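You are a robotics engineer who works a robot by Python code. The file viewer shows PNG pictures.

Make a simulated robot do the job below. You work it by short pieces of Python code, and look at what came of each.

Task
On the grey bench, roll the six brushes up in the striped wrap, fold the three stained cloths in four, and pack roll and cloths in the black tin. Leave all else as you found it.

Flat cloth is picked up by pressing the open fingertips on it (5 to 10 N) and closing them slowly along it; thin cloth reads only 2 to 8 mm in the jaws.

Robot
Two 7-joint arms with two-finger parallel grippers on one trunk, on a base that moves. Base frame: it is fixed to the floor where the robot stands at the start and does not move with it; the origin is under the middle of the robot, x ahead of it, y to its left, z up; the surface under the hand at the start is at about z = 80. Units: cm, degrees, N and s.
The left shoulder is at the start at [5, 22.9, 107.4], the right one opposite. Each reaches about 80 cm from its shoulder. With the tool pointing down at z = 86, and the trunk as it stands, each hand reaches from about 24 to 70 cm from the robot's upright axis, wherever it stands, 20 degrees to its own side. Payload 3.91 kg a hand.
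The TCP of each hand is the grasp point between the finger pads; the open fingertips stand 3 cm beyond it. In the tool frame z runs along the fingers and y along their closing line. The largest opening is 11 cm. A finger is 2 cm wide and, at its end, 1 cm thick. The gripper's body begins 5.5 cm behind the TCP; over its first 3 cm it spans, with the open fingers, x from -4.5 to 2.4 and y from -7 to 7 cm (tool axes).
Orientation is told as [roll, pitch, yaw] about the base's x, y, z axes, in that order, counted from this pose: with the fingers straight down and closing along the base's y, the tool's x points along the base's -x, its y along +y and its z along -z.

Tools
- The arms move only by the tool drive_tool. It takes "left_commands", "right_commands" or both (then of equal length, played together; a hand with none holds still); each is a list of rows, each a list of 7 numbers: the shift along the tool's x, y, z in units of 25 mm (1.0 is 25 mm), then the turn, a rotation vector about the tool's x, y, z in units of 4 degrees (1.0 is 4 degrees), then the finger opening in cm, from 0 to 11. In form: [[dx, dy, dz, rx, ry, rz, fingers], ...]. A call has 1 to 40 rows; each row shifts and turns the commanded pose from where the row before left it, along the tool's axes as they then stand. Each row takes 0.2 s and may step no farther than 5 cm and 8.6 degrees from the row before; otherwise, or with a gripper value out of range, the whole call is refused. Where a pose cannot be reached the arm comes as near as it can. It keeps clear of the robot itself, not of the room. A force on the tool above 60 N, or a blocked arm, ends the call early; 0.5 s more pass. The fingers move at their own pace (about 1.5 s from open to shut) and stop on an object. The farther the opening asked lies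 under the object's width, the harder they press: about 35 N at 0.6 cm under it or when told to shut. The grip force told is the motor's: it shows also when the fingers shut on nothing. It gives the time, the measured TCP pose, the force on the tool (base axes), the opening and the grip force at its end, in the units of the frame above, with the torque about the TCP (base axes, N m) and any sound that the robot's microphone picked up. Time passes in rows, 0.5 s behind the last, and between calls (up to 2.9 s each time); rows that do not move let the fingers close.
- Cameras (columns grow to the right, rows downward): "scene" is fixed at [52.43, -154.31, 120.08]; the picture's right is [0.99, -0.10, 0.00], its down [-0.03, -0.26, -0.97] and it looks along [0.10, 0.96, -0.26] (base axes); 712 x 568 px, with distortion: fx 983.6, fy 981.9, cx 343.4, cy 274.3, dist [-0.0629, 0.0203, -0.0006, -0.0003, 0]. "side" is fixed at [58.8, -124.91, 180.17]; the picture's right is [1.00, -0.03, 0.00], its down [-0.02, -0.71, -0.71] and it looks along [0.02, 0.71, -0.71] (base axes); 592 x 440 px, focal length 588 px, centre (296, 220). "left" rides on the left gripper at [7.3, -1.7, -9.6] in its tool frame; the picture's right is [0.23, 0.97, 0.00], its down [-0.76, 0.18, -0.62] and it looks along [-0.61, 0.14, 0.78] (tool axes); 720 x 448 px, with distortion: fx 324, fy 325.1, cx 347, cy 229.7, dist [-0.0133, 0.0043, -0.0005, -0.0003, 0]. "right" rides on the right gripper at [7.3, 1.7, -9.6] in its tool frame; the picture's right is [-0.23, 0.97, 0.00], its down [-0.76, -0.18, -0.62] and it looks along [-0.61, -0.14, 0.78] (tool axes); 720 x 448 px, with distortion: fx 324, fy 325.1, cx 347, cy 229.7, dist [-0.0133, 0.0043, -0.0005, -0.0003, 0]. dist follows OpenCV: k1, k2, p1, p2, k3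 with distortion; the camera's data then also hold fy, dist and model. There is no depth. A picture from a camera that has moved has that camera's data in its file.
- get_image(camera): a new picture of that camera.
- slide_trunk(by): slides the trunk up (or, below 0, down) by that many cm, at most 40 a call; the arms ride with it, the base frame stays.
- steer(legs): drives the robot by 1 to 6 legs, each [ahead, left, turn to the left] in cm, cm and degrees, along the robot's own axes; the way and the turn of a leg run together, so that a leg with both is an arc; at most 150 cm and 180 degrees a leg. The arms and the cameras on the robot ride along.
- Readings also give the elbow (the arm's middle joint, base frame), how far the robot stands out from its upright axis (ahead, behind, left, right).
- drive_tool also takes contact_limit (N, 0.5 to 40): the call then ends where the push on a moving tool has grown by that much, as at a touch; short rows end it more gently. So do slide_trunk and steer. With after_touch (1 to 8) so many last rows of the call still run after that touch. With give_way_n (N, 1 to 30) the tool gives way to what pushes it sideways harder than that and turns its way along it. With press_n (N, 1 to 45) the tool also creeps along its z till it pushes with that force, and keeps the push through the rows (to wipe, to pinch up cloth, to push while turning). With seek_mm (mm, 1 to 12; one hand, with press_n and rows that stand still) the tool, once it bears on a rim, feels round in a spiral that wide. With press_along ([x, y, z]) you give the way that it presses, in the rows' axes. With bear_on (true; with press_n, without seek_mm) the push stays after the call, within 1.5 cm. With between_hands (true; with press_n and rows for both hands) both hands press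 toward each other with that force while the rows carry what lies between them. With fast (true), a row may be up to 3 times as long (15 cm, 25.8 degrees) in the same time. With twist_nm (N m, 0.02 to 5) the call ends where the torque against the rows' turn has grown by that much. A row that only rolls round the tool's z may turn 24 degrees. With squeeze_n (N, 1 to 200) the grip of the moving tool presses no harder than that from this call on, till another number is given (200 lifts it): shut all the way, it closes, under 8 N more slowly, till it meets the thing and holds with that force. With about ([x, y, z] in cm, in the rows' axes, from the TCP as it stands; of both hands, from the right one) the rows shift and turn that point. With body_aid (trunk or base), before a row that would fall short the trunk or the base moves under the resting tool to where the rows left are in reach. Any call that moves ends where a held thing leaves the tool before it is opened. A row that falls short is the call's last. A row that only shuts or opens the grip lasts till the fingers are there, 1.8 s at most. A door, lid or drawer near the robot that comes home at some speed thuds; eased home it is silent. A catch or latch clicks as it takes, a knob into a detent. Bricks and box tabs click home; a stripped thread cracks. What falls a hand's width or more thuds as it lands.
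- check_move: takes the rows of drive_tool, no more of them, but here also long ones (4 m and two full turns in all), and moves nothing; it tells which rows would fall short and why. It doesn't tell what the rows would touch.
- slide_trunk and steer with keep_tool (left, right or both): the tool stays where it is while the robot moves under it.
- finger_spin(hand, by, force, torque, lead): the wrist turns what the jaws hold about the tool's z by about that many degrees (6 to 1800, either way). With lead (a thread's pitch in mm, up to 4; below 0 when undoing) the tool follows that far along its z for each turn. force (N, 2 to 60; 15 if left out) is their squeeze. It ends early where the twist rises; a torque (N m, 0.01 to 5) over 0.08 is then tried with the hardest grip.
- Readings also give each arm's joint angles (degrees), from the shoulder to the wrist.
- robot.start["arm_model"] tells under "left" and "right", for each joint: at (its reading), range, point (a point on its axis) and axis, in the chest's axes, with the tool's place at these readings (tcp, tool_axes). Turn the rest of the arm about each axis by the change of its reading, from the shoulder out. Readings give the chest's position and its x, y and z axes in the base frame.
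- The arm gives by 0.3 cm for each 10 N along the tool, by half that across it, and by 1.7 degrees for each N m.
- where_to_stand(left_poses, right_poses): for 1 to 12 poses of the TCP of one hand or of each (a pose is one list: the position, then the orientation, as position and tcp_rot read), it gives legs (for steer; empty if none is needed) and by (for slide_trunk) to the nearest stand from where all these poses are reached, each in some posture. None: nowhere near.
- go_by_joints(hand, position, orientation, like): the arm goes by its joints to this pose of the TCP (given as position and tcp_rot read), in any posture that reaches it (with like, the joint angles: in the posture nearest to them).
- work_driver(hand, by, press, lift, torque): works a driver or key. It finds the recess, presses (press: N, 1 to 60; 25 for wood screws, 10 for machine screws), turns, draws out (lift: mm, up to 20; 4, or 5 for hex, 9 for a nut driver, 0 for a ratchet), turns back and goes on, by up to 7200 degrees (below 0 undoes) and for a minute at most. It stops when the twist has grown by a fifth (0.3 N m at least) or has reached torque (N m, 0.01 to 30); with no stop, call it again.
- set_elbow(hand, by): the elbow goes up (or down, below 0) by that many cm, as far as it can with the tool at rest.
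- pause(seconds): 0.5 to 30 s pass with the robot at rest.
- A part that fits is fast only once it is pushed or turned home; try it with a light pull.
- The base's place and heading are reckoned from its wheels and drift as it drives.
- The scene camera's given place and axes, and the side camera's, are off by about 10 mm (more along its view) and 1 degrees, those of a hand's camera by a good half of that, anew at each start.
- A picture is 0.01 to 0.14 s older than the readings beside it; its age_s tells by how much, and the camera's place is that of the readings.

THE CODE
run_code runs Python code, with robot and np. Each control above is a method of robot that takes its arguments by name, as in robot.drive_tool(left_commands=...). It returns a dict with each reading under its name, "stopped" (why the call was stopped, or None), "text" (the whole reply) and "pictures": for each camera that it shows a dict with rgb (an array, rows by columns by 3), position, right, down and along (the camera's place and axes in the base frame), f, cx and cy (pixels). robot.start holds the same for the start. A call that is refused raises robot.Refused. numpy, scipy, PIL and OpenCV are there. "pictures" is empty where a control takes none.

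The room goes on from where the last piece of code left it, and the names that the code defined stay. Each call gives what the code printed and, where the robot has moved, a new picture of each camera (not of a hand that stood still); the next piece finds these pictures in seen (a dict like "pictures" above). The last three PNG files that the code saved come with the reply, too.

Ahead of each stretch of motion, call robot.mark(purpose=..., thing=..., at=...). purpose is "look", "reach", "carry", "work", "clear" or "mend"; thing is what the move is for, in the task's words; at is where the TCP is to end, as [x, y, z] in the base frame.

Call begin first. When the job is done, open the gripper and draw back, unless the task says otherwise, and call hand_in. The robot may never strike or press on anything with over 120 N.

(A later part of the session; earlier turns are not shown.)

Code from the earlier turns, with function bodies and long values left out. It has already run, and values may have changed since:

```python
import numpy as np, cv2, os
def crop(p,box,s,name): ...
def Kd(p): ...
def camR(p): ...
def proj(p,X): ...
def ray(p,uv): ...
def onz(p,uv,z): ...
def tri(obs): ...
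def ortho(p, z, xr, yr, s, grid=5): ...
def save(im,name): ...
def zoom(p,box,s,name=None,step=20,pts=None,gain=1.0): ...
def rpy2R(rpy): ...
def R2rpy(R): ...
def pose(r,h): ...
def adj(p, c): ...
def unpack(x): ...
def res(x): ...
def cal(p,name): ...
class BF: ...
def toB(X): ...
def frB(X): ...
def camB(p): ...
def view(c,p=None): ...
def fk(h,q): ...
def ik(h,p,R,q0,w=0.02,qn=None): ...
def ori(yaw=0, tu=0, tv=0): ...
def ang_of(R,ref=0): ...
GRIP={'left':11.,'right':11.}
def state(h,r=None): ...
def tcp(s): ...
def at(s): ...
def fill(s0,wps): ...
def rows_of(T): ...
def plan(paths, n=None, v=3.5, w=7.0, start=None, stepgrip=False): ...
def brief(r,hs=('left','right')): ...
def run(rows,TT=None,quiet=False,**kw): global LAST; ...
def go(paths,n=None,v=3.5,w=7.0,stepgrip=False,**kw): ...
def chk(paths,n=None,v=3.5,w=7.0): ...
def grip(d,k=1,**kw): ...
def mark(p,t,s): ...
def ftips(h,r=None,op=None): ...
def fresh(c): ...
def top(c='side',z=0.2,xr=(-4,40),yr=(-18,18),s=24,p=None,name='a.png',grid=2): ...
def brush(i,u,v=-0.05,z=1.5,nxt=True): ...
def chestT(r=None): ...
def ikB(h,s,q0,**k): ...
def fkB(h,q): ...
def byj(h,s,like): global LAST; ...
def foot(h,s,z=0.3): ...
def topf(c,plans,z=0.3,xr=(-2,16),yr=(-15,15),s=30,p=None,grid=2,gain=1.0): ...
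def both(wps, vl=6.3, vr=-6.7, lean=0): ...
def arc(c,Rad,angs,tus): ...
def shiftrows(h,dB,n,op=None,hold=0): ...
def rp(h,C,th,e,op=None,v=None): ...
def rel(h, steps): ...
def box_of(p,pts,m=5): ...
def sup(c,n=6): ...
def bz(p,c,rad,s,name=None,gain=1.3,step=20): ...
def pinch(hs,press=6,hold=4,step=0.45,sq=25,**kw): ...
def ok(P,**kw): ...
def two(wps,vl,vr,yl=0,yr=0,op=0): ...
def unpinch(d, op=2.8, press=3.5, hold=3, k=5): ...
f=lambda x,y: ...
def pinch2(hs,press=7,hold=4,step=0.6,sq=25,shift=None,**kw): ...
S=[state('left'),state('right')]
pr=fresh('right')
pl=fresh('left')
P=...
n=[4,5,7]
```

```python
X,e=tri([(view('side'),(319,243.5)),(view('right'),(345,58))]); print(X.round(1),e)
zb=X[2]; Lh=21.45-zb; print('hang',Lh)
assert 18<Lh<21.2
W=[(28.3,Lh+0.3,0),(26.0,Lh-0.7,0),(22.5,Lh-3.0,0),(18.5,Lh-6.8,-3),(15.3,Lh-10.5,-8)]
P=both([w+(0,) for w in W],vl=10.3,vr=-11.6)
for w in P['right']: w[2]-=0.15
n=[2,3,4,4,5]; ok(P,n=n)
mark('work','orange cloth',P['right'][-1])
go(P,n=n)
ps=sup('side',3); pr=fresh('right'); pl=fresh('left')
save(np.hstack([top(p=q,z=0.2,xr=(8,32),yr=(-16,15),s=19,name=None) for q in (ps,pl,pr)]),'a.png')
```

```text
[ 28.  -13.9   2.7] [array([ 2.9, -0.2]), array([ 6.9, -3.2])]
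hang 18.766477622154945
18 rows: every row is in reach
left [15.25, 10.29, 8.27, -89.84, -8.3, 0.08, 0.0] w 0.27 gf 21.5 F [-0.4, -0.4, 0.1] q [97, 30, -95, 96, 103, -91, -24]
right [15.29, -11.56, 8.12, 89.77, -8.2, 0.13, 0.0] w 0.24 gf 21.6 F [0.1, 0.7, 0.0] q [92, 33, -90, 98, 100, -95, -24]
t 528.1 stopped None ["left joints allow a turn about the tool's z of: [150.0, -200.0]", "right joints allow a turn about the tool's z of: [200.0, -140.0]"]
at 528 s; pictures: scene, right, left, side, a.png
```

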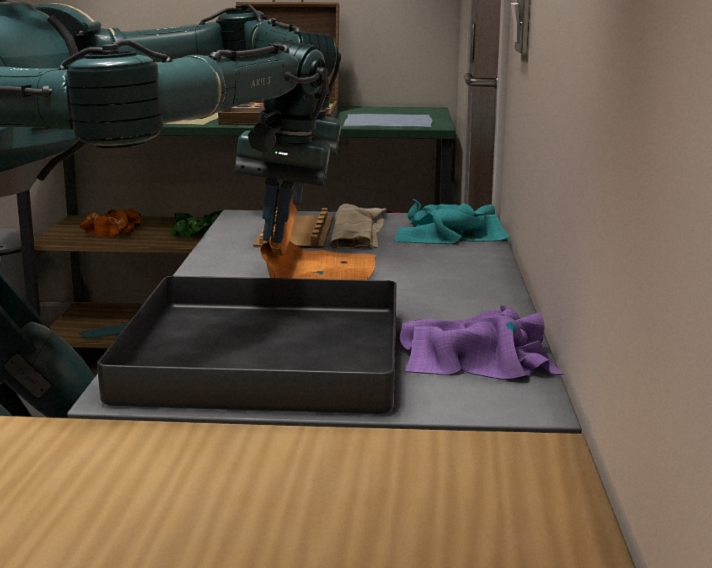

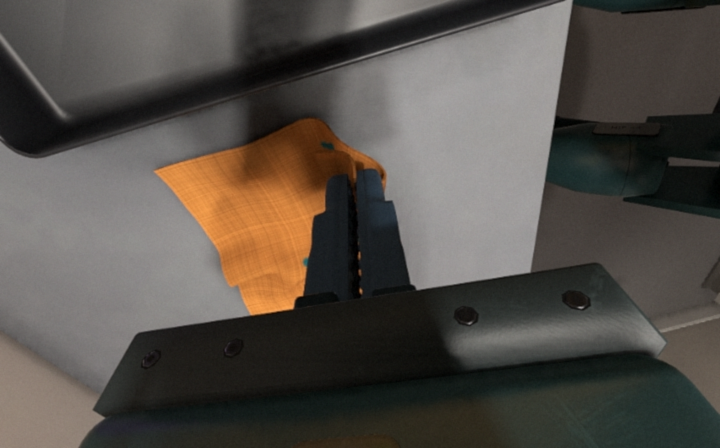

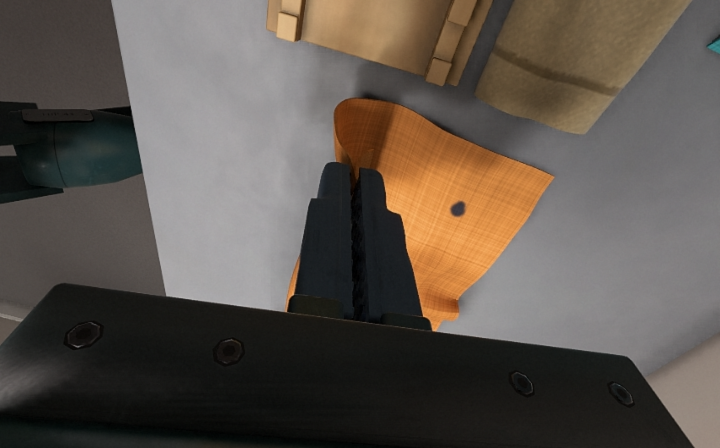

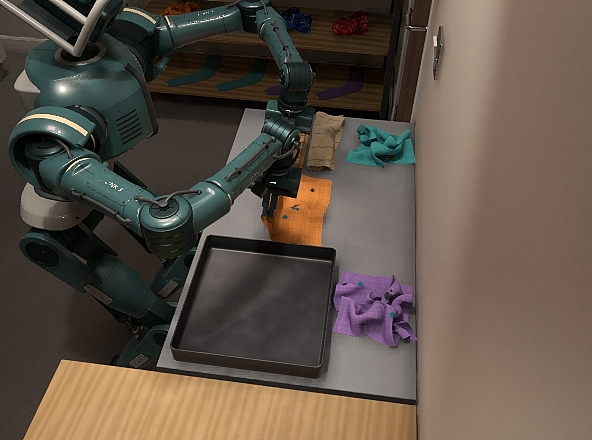

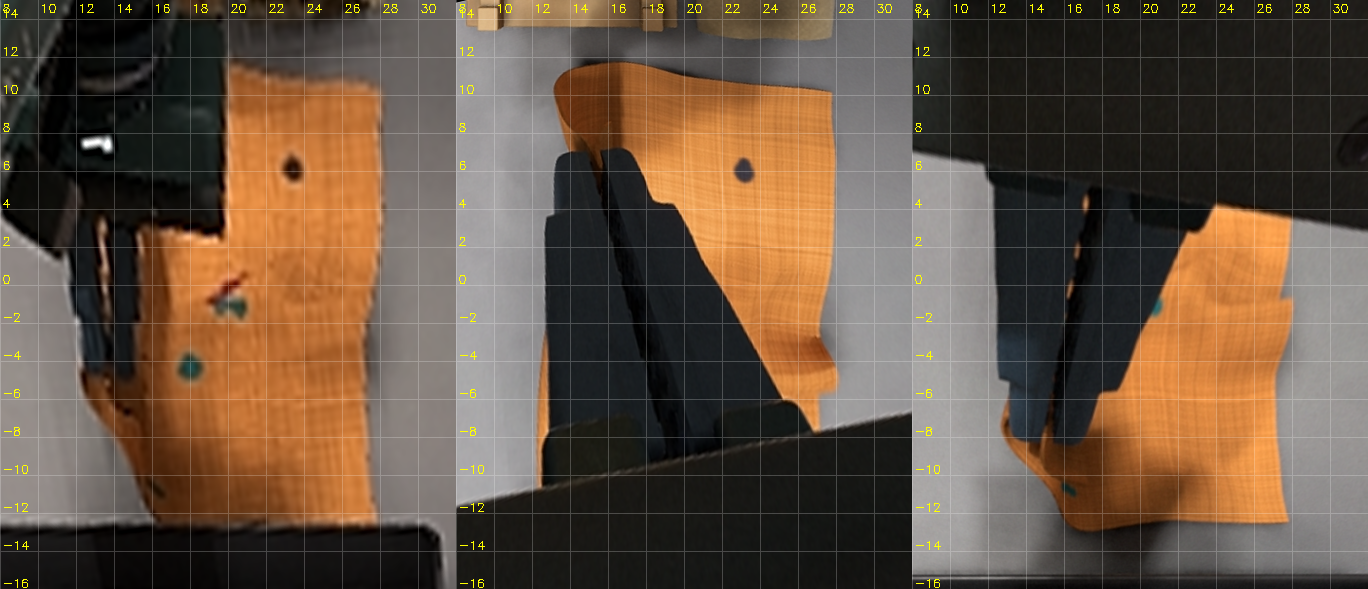

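```python
W=[(17.4,6.5,-18),(19.4,3.8,-20),(20.2,1.8,-9),(20.2,0.95,0)]
P=both([w+(0,) for w in W],vl=10.1,vr=-11.75)
for w in P['right']: w[2]-=0.15; w[0]-=0.3
n=[4,3,3,3]; ok(P,n=n)
mark('work','orange cloth',P['right'][-1])
go(P,n=n)
ps=sup('side',3); pr=fresh('right'); pl=fresh('left')
save(np.hstack([top(p=q,z=0.4,xr=(10,32),yr=(-16,15),s=21,name=None) for q in (ps,pl,pr)]),'a.png')
```

```text
13 rows: every row is in reach
left [20.27, 10.11, 1.01, -89.75, -0.0, 0.2, 0.0] w 0.27 gf 21.4 F [-0.7, -0.9, 0.6] q [90, 27, -100, 91, 90, -80, -26]
right [19.94, -11.69, 0.84, 90.05, 0.2, 0.1, 0.0] w 0.24 gf 21.9 F [0.7, 0.9, 1.2] q [86, 31, -94, 93, 86, -84, -28]
t 531.2 stopped None ["left joints allow a turn about the tool's z of: [140.0, -200.0]", "right joints allow a turn about the tool's z of: [200.0, -140.0]"]
at 531 s; pictures: scene, right, left, side, a.png
```

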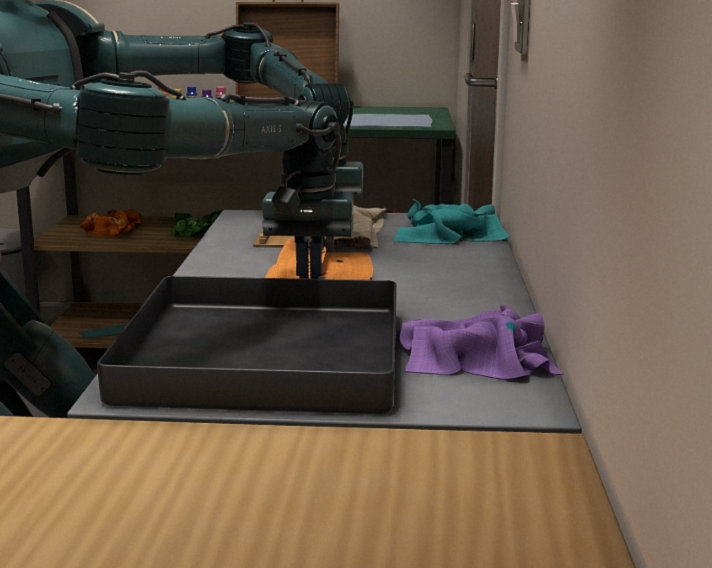

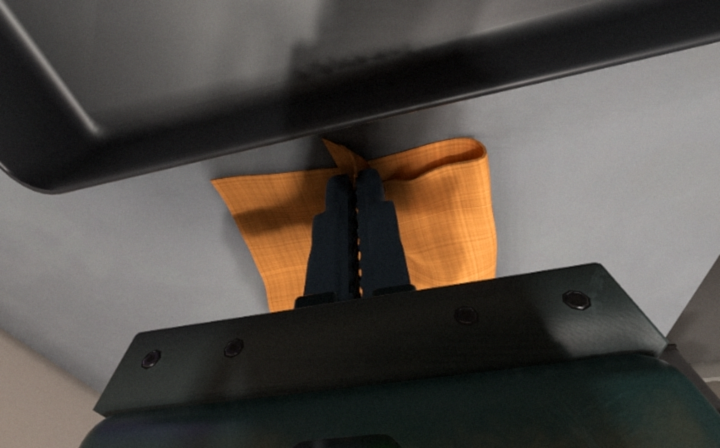

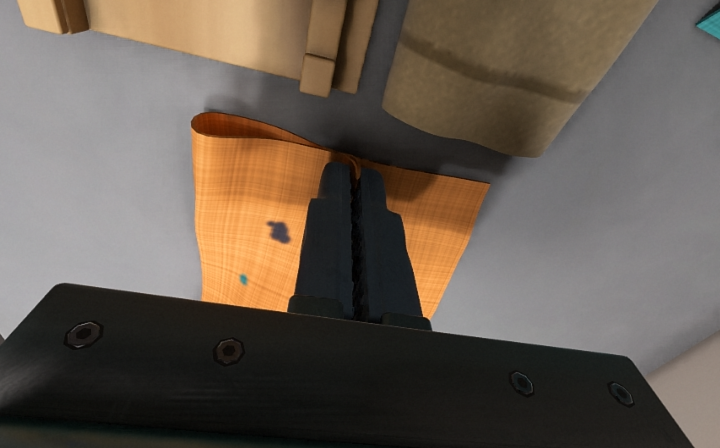

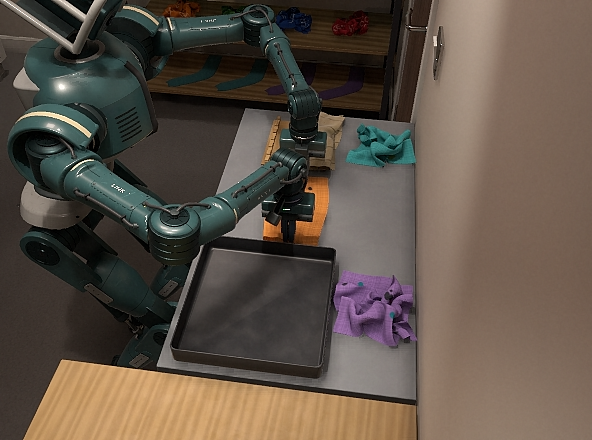

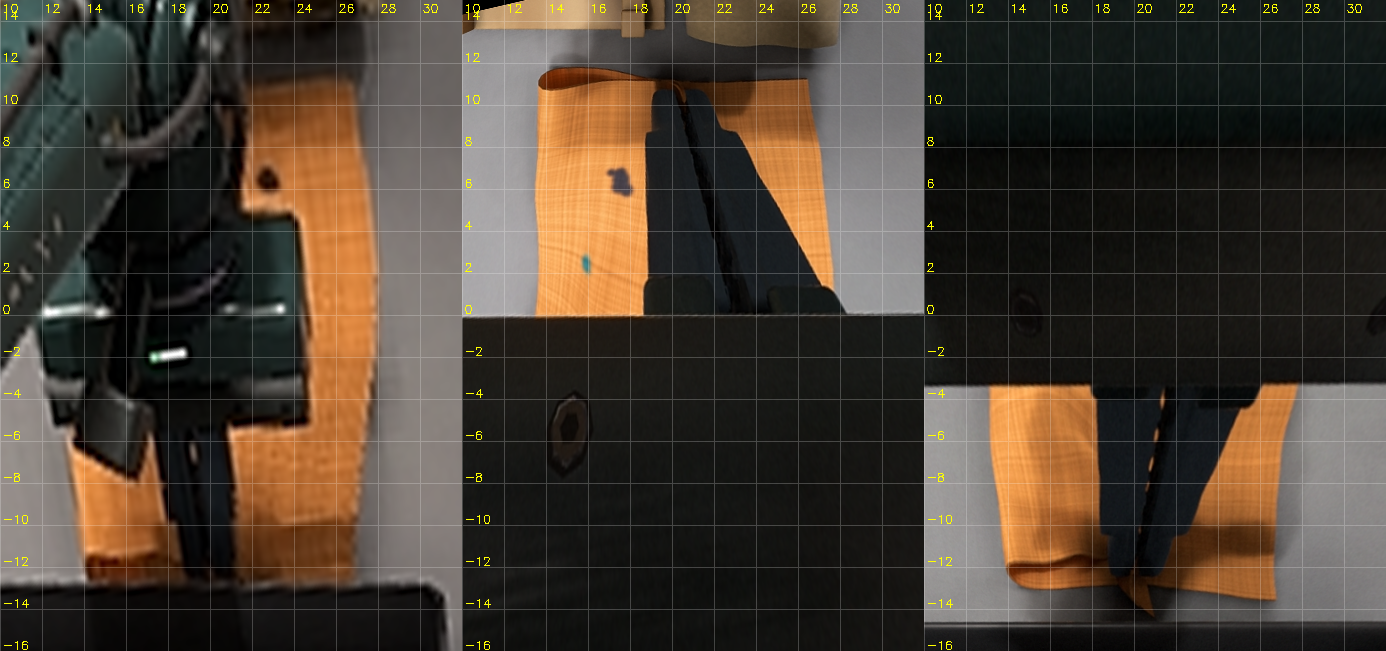

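```python
mark('clear','orange cloth',[22,-11.7,4,90,0,0,4])
unpinch({'left':(1,0,0),'right':(1,0,0)},op=3.8,press=3,hold=2,k=5)
sl,sr=state('left'),state('right')
go({'left':[[sl[0]+0.1,sl[1]+0.2,3.5,-90,0,0,3.8]],'right':[[sr[0]+0.1,sr[1]-0.2,3.5,90,0,0,3.8]]},n=[3])
ps=sup('side',3); pr=fresh('right'); pl=fresh('left')
save(np.hstack([top(p=q,z=0.4,xr=(10,32),yr=(-16,15),s=21,name=None) for q in (ps,pl,pr)]),'a.png')
```

```text
left [22.15, 10.06, 0.57, -89.85, -0.0, 0.2, 3.8] w 3.81 gf 0.0 F [-1.7, -0.4, 3.9] q [89, 26, -100, 85, 90, -80, -30]
right [21.81, -11.67, 0.46, 89.95, -0.1, 0.2, 3.8] w 3.75 gf 0.0 F [0.1, 0.0, 2.4] q [85, 29, -94, 88, 86, -84, -31]
t 533.4 stopped None ["left joints allow a turn about the tool's z of: [140.0, -200.0]", "right joints allow a turn about the tool's z of: [200.0, -140.0]"]
left [22.26, 10.3, 3.4, -89.95, 0.1, -0.3, 3.8] w 3.81 gf 0.0 F [-0.6, -0.4, -0.3] q [91, 27, -98, 86, 92, -83, -30]
right [21.89, -11.91, 3.44, 89.95, 0.5, -0.3, 3.8] w 3.75 gf 0.0 F [0.5, 0.3, -0.3] q [88, 30, -92, 89, 88, -87, -31]
t 534.5 stopped None ["left joints allow a turn about the tool's z of: [140.0, -200.0]", "right joints allow a turn about the tool's z of: [200.0, -140.0]"]
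at 534 s; pictures: scene, right, left, side, a.png
```

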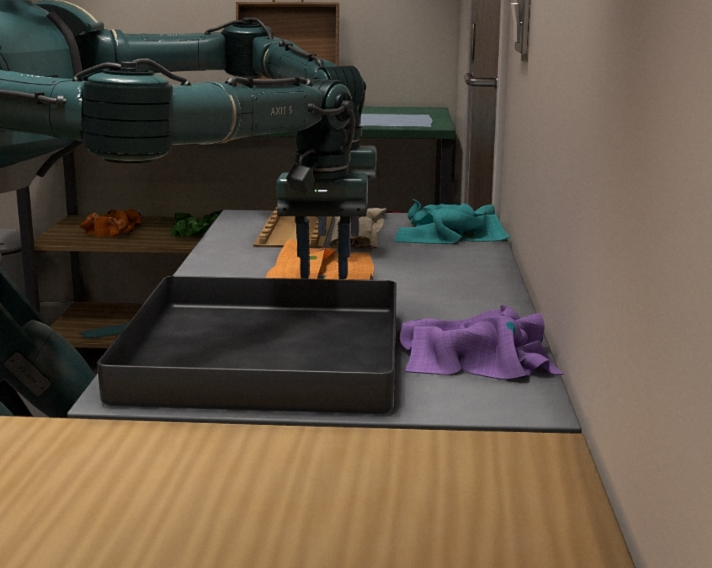

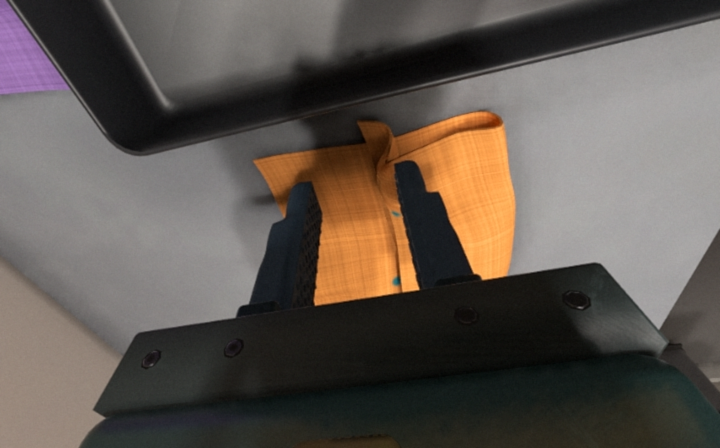

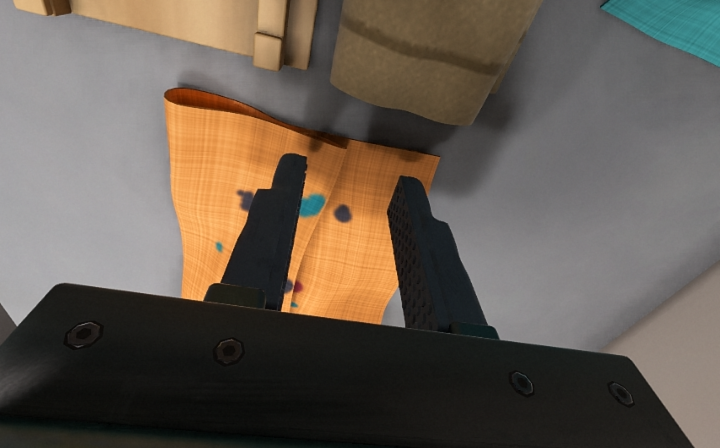

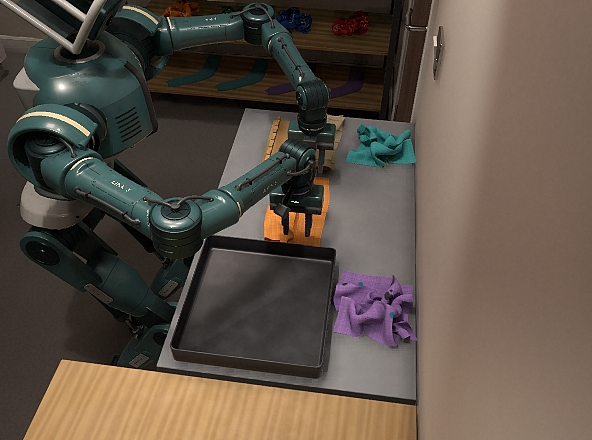

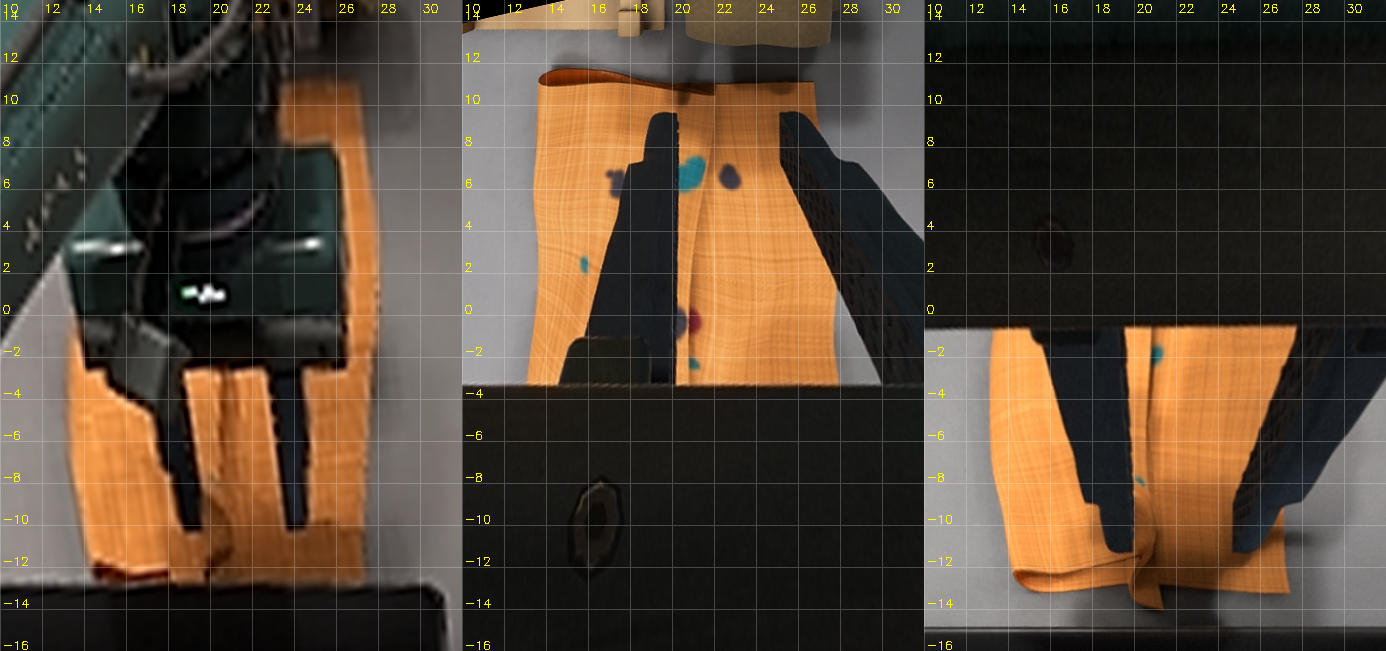

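```python
pr=sup('right',4); pl=sup('left',4); pc=sup('scene',6)
save(zoom(pr,(300,95,520,295),4.5,None,step=0,gain=1.4),'a.png')
save(zoom(pl,(150,70,450,250),4,None,step=0,gain=1.4),'b.png')
save(zoom(pc,(255,225,390,290),8,None,step=0,gain=1.2),'c.png')
```

```text
at 534 s; pictures: a.png, b.png, c.png
```

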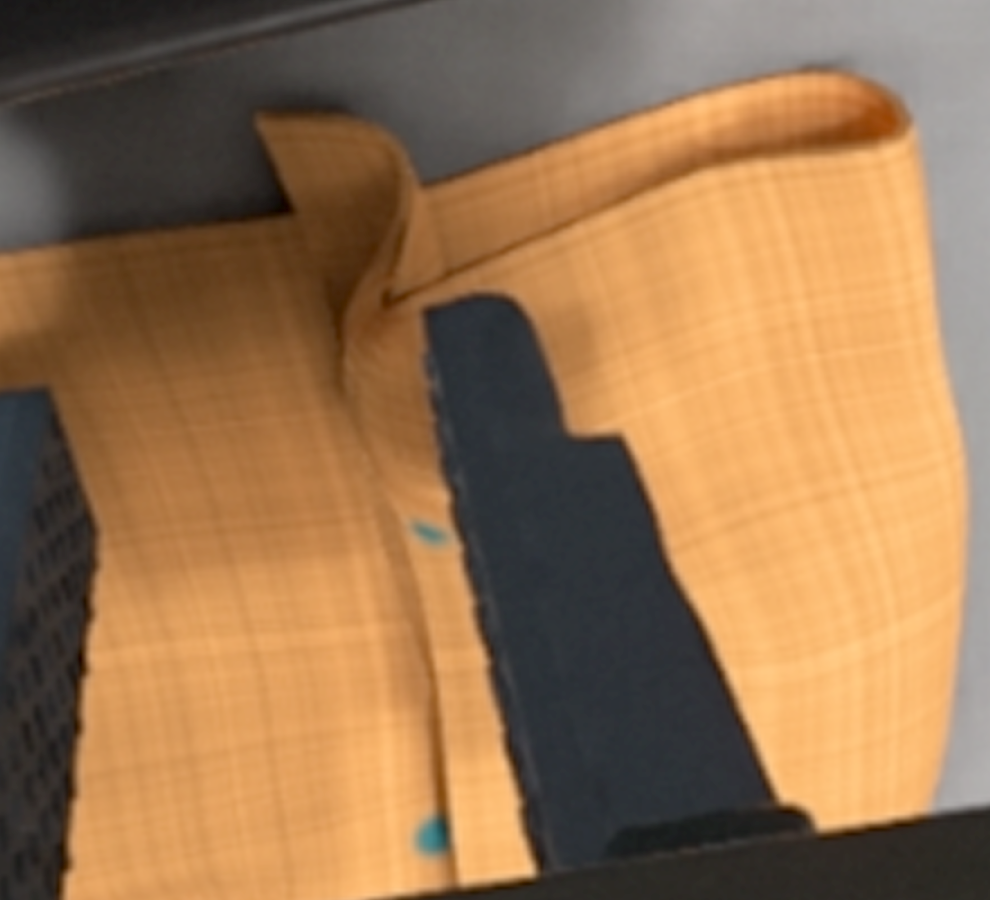

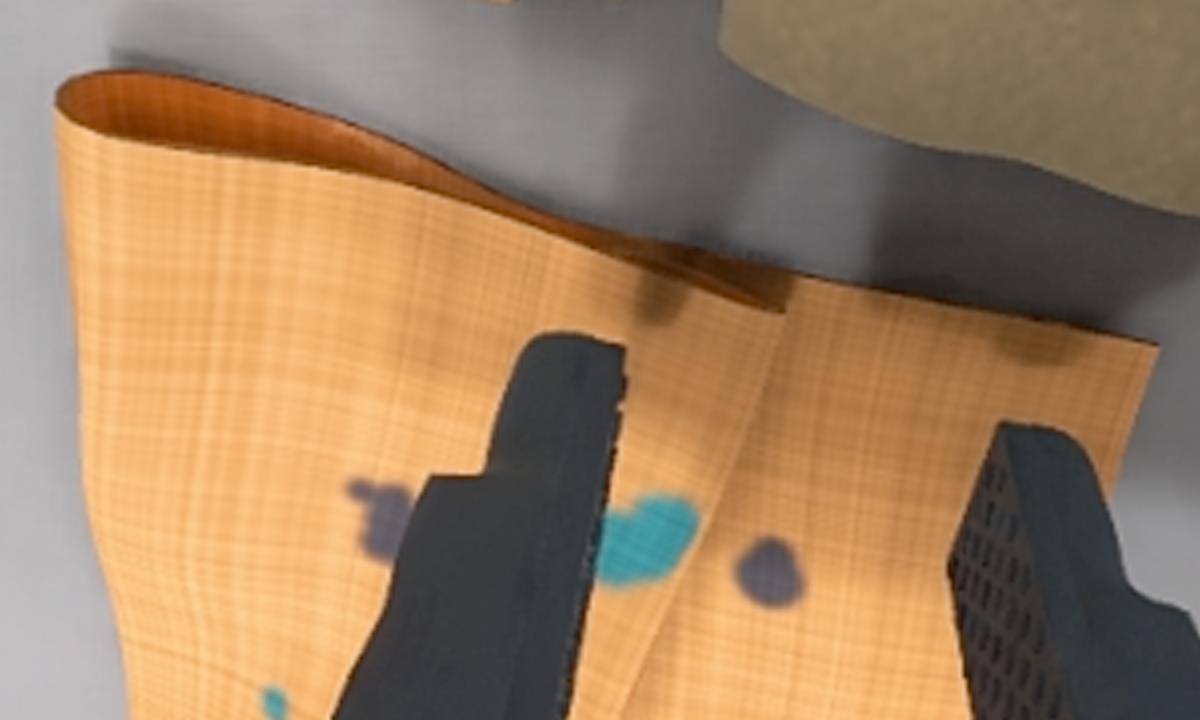

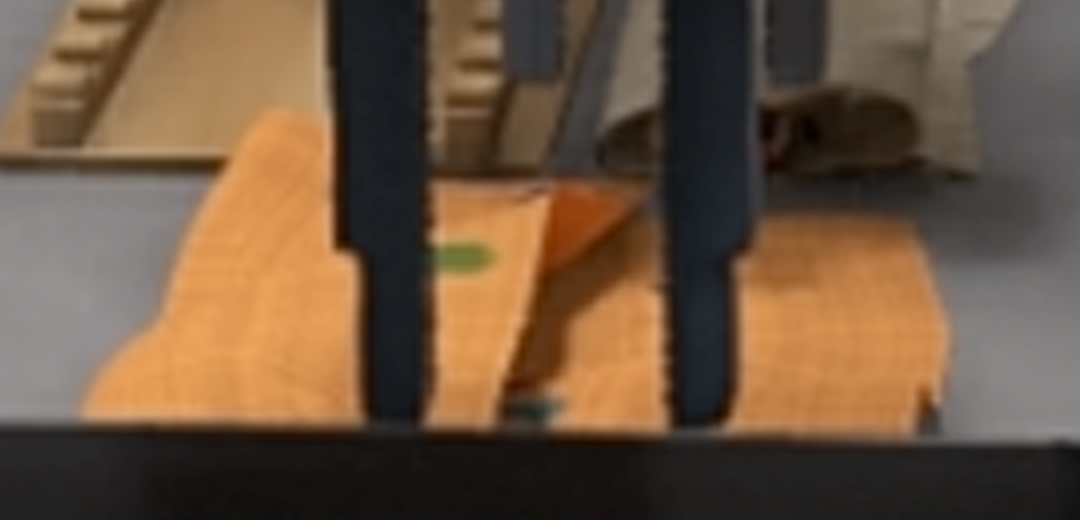

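```python
for sp in (14.0,14.7,15.4,16.2):
    P={'left':[[24,9.5,5,-45,0,0,3.6],[25.7,8.15,2.5,0,0,0,3.6],[25.7,-1+sp/2,0.6,0,0,0,0]],'right':[[24,-10.5,5.5,45,0,0,3.6],[26,-10.2,2.5,0,0,0,3.6],[26,-1-sp/2,0.5,0,0,0,0]]}
    print(sp); chk(P)
```

```text
14.0
18 rows: every row is in reach
14.7
18 rows: every row is in reach
15.4
18 rows: every row is in reach
16.2
18 rows: every row is in reach
at 534 s; pictures: scene, side
```

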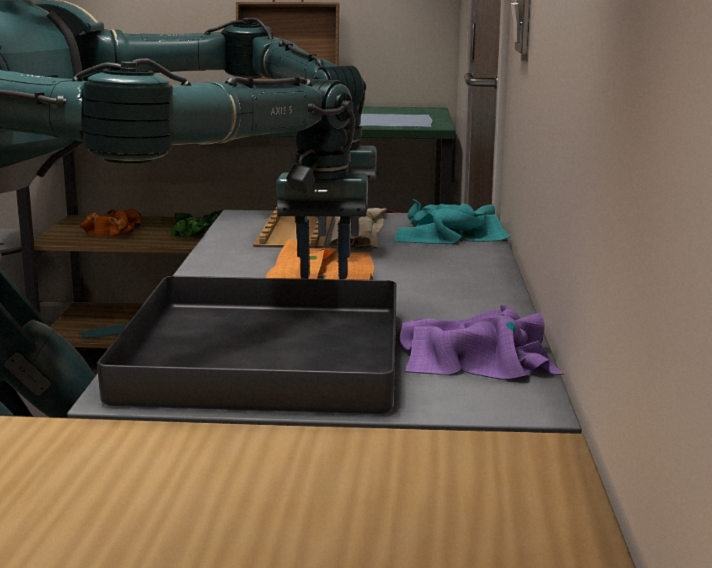

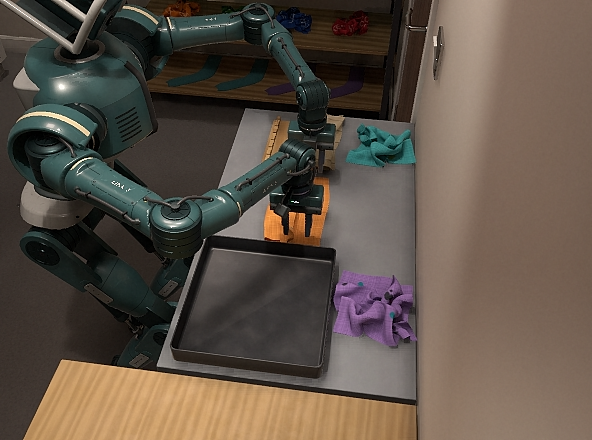

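```python
P={'left':[[23.8,9.3,4.6,-55,0,0,3.6],[25.6,8.2,3.4,-5,0,0,3.6],[25.7,8.15,1.8,0,0,0,3.6]],'right':[[23.8,-10.4,5.2,55,0,0,3.6],[25.9,-10.2,3.6,5,0,0,3.6],[26,-10.2,1.7,0,0,0,3.6]]}
n=[6,7,3]; ok(P,n=n)
mark('mend','orange cloth',P['right'][-1])
go(P,n=n)
pr=fresh('right'); pl=fresh('left'); S=[state('left'),state('right')]
S[0][2]=0.3;S[1][2]=0.3
save(np.hstack([topf('left',S,0.2,(18,31),(1,14),42,p=pl,gain=1.4),topf('right',S,0.2,(18,31),(-16,-3),42,p=pr,gain=1.4)]),'a.png')
```

```text
17 rows: every row is in reach
left [25.72, 8.17, 1.79, -0.25, -0.1, 0.4, 3.6] w 3.51 gf 0.0 F [-0.8, -0.4, 0.0] q [90, 18, -99, 73, 93, -82, 54]
right [25.99, -10.19, 1.64, 0.25, -0.5, 0.3, 3.6] w 3.75 gf 0.0 F [0.5, 0.3, 0.1] q [86, 22, -92, 74, 88, -86, 52]
t 538.3 stopped None ["left joints allow a turn about the tool's z of: [220.0, -120.0]", "right joints allow a turn about the tool's z of: [120.0, -220.0]"]
at 538 s; pictures: scene, right, left, side, a.png
```

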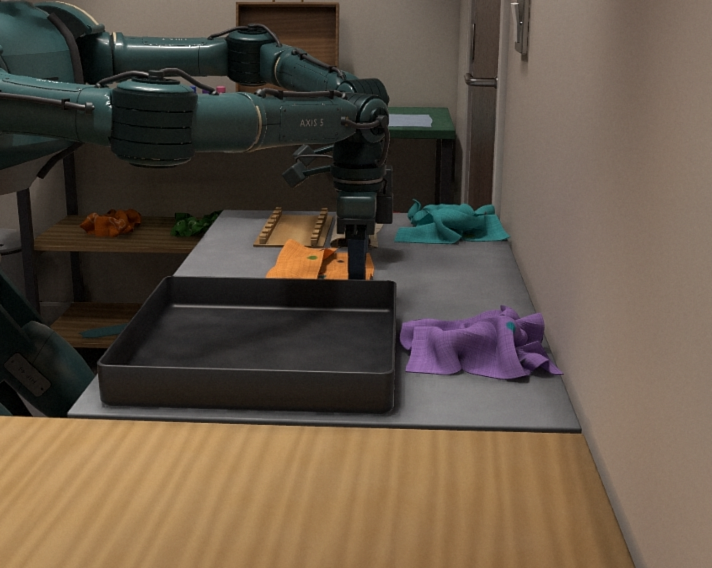

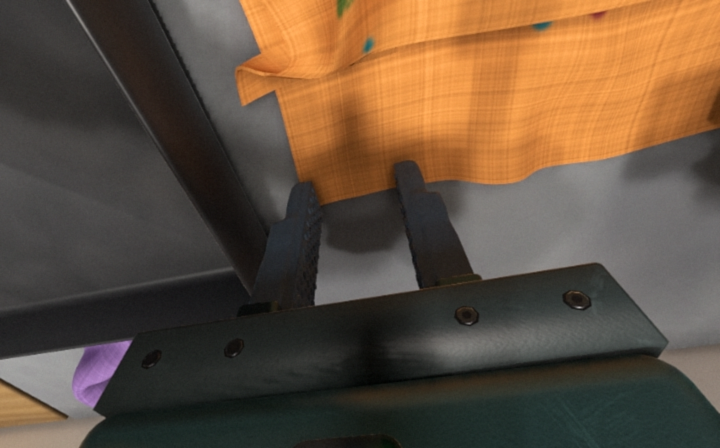

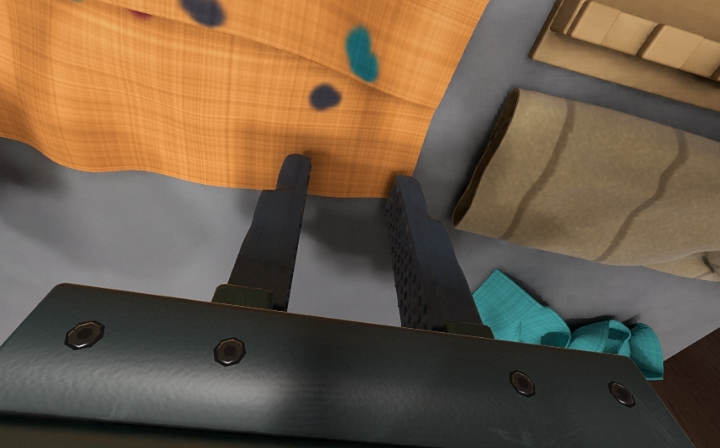

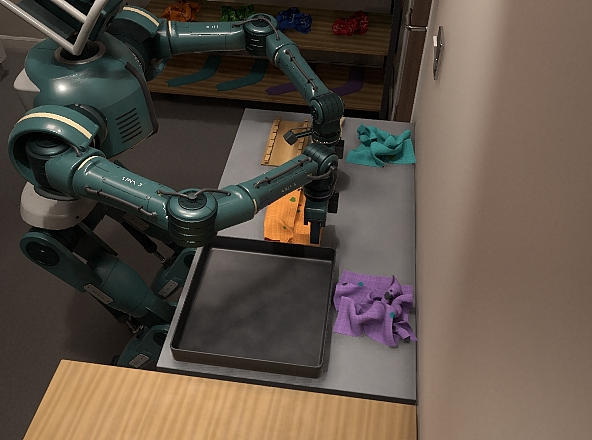

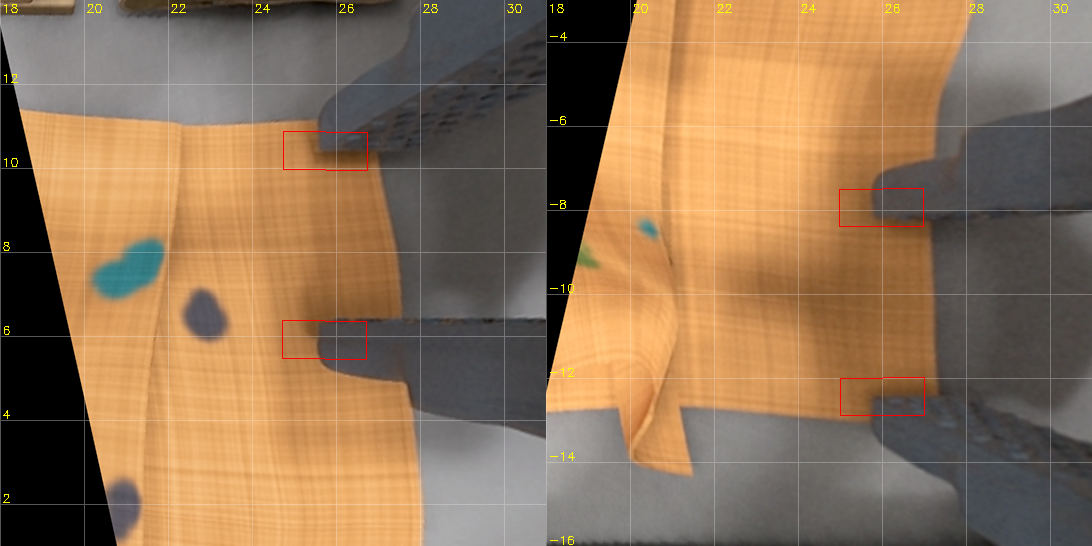

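```python
P={'left':[[26.05,8.1,0.55,0,0,0,3.6]],'right':[[26.15,-10.0,0.38,0,0,0,3.6]]}
mark('reach','orange cloth',P['right'][-1])
go(P,n=[3])
r=pinch2(['left','right'],press=7,hold=4,step=0.45,shift={'left':(0,-0.9,0),'right':(0,0.9,0)})
pr=fresh('right'); pl=fresh('left')
save(np.hstack([zoom(pl,(150,20,550,280),1.7,None,step=0),zoom(pr,(150,20,550,280),1.7,None,step=0)]),'a.png')
```

```text
left [26.0, 8.06, 0.52, 0.15, 0.0, -0.1, 3.6] w 3.51 gf 0.0 F [-0.6, -0.4, 0.2] q [89, 18, -99, 72, 92, -81, 54]
right [26.16, -10.05, 0.31, -0.35, -0.0, -0.2, 3.6] w 3.46 gf 0.1 F [0.6, 0.3, 0.1] q [85, 21, -93, 73, 87, -84, 52]
t 539.5 stopped None ["left joints allow a turn about the tool's z of: [220.0, -120.0]", "right joints allow a turn about the tool's z of: [120.0, -220.0]"]
left [26.05, 6.47, 0.38, 0.05, 0.3, -0.3, 0.0] w 0.27 gf 21.6 F [-0.8, 1.1, 6.7] q [88, 16, -99, 70, 92, -80, 54]
right [26.17, -8.39, 0.16, -0.35, 0.5, -0.3, 0.0] w 0.27 gf 21.5 F [1.5, -0.6, 6.3] q [84, 19, -92, 72, 86, -84, 54]
t 542.7 stopped None ["left joints allow a turn about the tool's z of: [220.0, -120.0]", "right joints allow a turn about the tool's z of: [120.0, -220.0]"]
at 543 s; pictures: scene, right, left, side, a.png
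```

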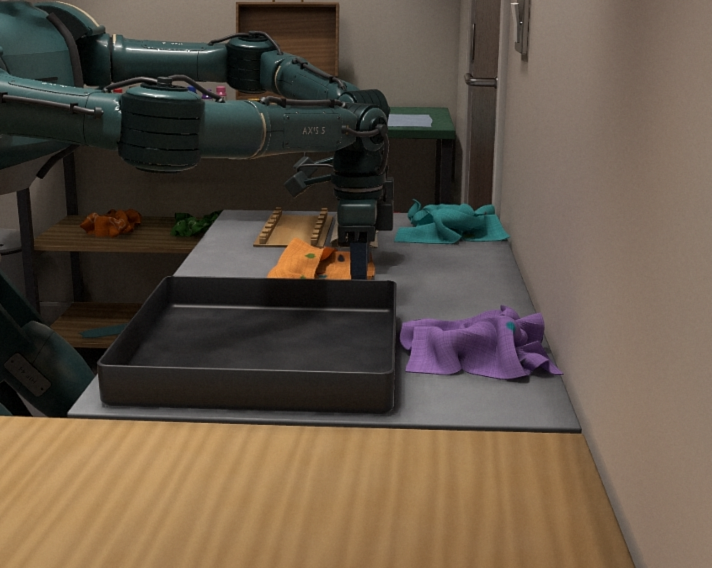

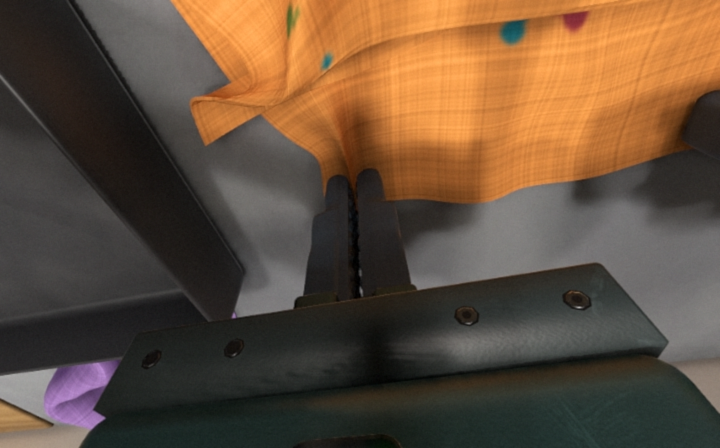

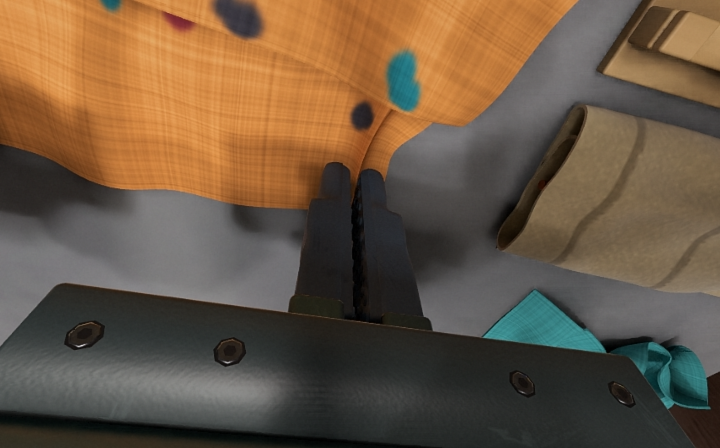

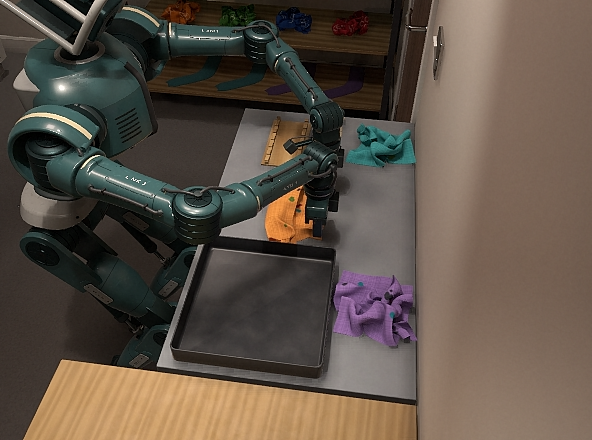

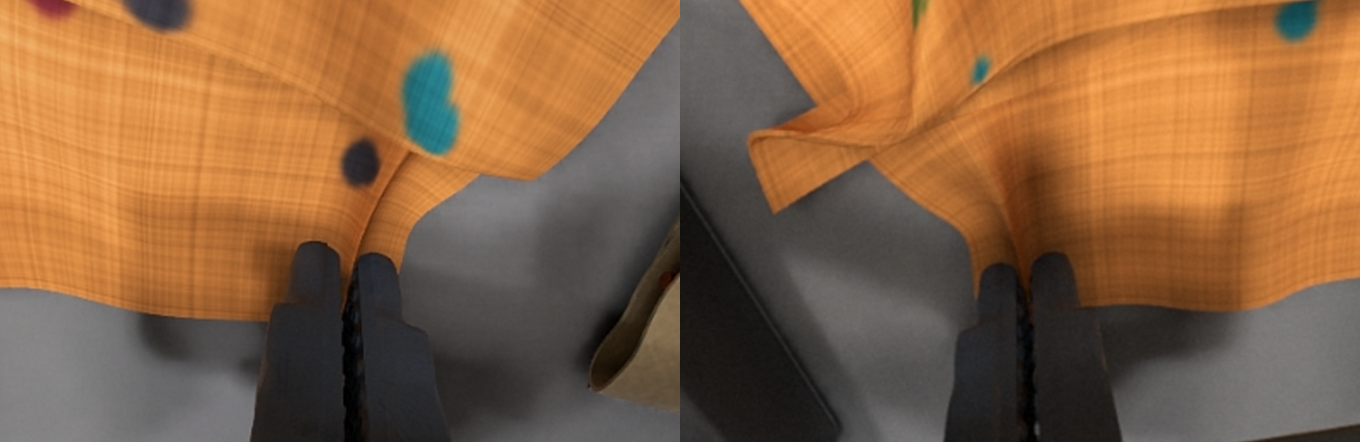

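```python
P=two([(26.6,5,6),(28.5,15,18),(31.5,25.6,28)],vl=6.75,vr=-8.25)
for w in P['right']: w[2]-=0.2
n=[4,5,7]; ok(P,n=n)
mark('work','orange cloth',P['right'][-1])
go(P,n=n)
save(bz(fresh('side'),np.array([29,0,11.]),18,700),'a.png')
save(bz(fresh('scene'),np.array([29,0,11.]),18,700),'b.png')
```

```text
16 rows: every row is in reach
left [31.51, 6.7, 25.11, -0.04, 27.9, 0.38, 0.0] w 0.27 gf 21.7 F [-0.5, -0.3, -0.4] q [111, 19, -92, 78, 84, -85, 59]
right [31.55, -8.24, 24.98, -0.04, 27.7, 0.28, 0.0] w 0.27 gf 21.5 F [0.6, 0.2, -0.5] q [107, 22, -85, 79, 80, -89, 57]
t 546.3 stopped None ["left joints allow a turn about the tool's z of: [230.0, -110.0]", "right joints allow a turn about the tool's z of: [130.0, -230.0]"]
at 547 s; pictures: scene, right, left, side, a.png, b.png
```

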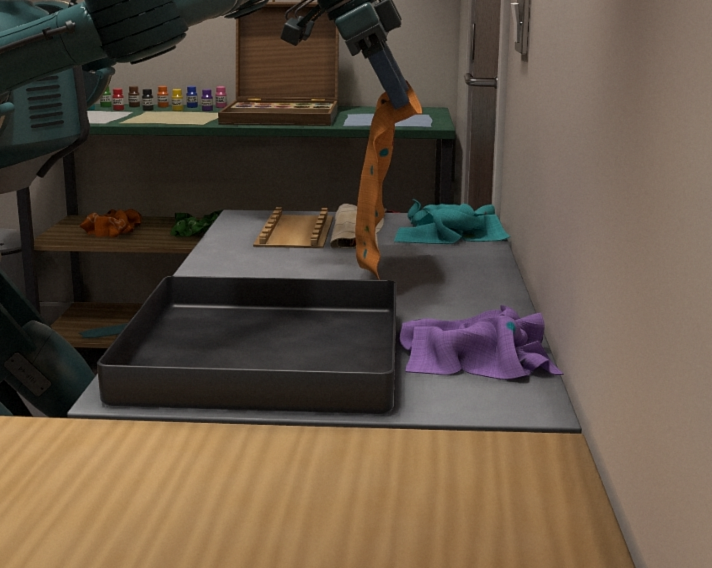

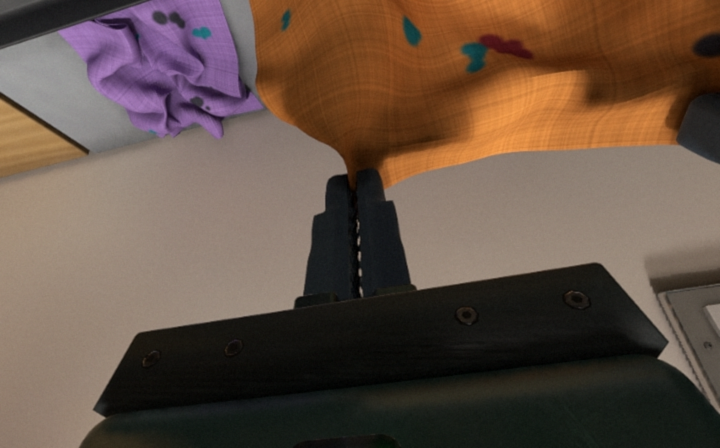

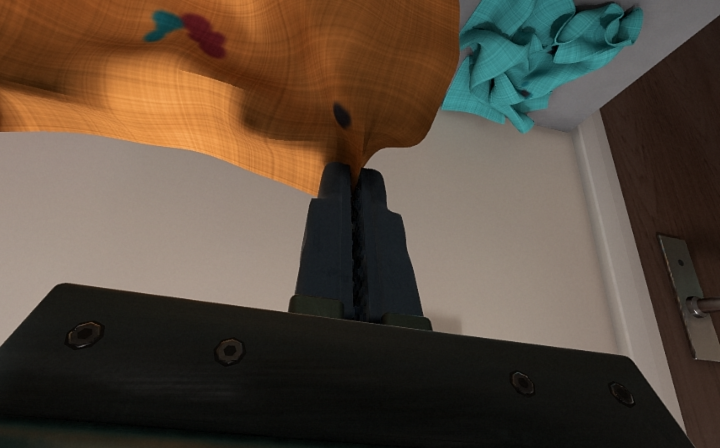

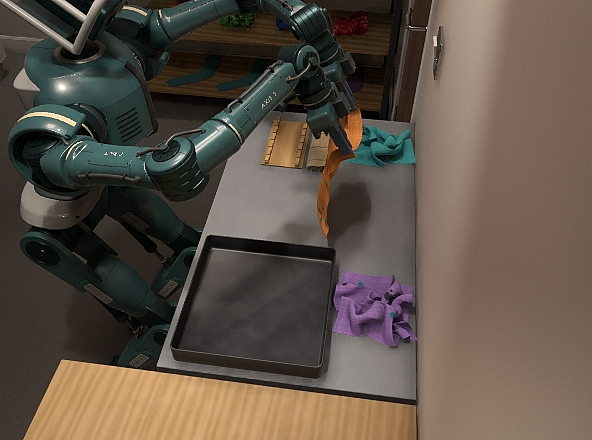

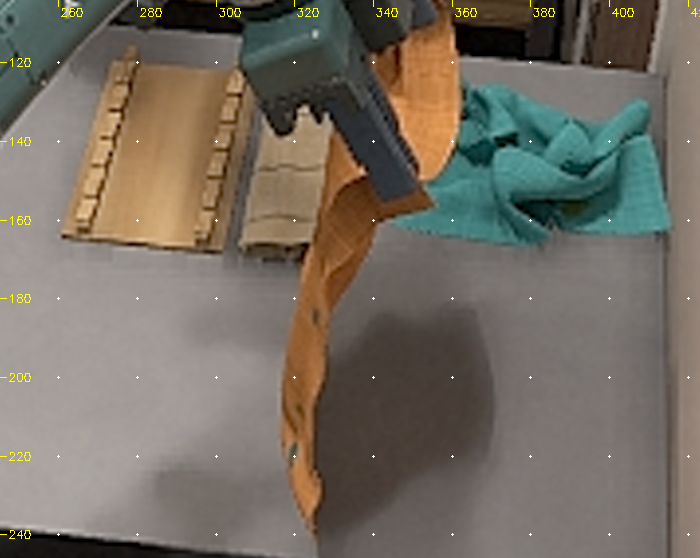

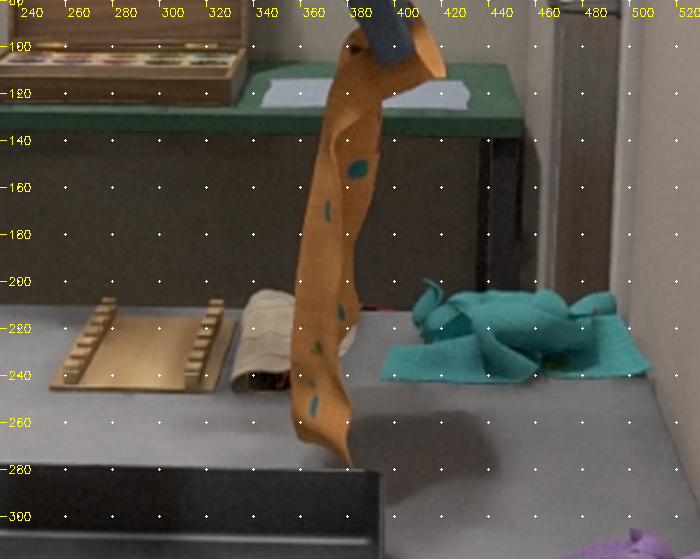

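```python
P=two([(31.2,22.8,28),(28.8,21.7,26),(25.3,19.4,22),(21.3,15.6,15),(17.8,11.4,8)],vl=6.75,vr=-8.25)
for w in P['right']: w[2]-=0.2
n=[2,3,4,4,5]; ok(P,n=n)
mark('work','orange cloth',P['right'][-1])
go(P,n=n)
ps=sup('side',3); pr=fresh('right'); pl=fresh('left')
save(np.hstack([top(p=q,z=0.2,xr=(8,32),yr=(-16,15),s=19,name=None) for q in (ps,pl,pr)]),'a.png')
```

```text
18 rows: every row is in reach
left [17.81, 6.71, 11.45, 0.05, 7.8, -0.29, 0.0] w 0.27 gf 21.3 F [-0.7, -0.3, 0.0] q [101, 27, -94, 102, 93, -87, 75]
right [17.85, -8.33, 11.14, 0.15, 8.0, -0.08, 0.0] w 0.27 gf 21.4 F [0.5, 0.4, 0.1] q [96, 30, -88, 103, 89, -92, 73]
t 551.8 stopped None ["left joints allow a turn about the tool's z of: [240.0, -100.0]", "right joints allow a turn about the tool's z of: [100.0, -240.0]"]
at 552 s; pictures: scene, right, left, side, a.png
```

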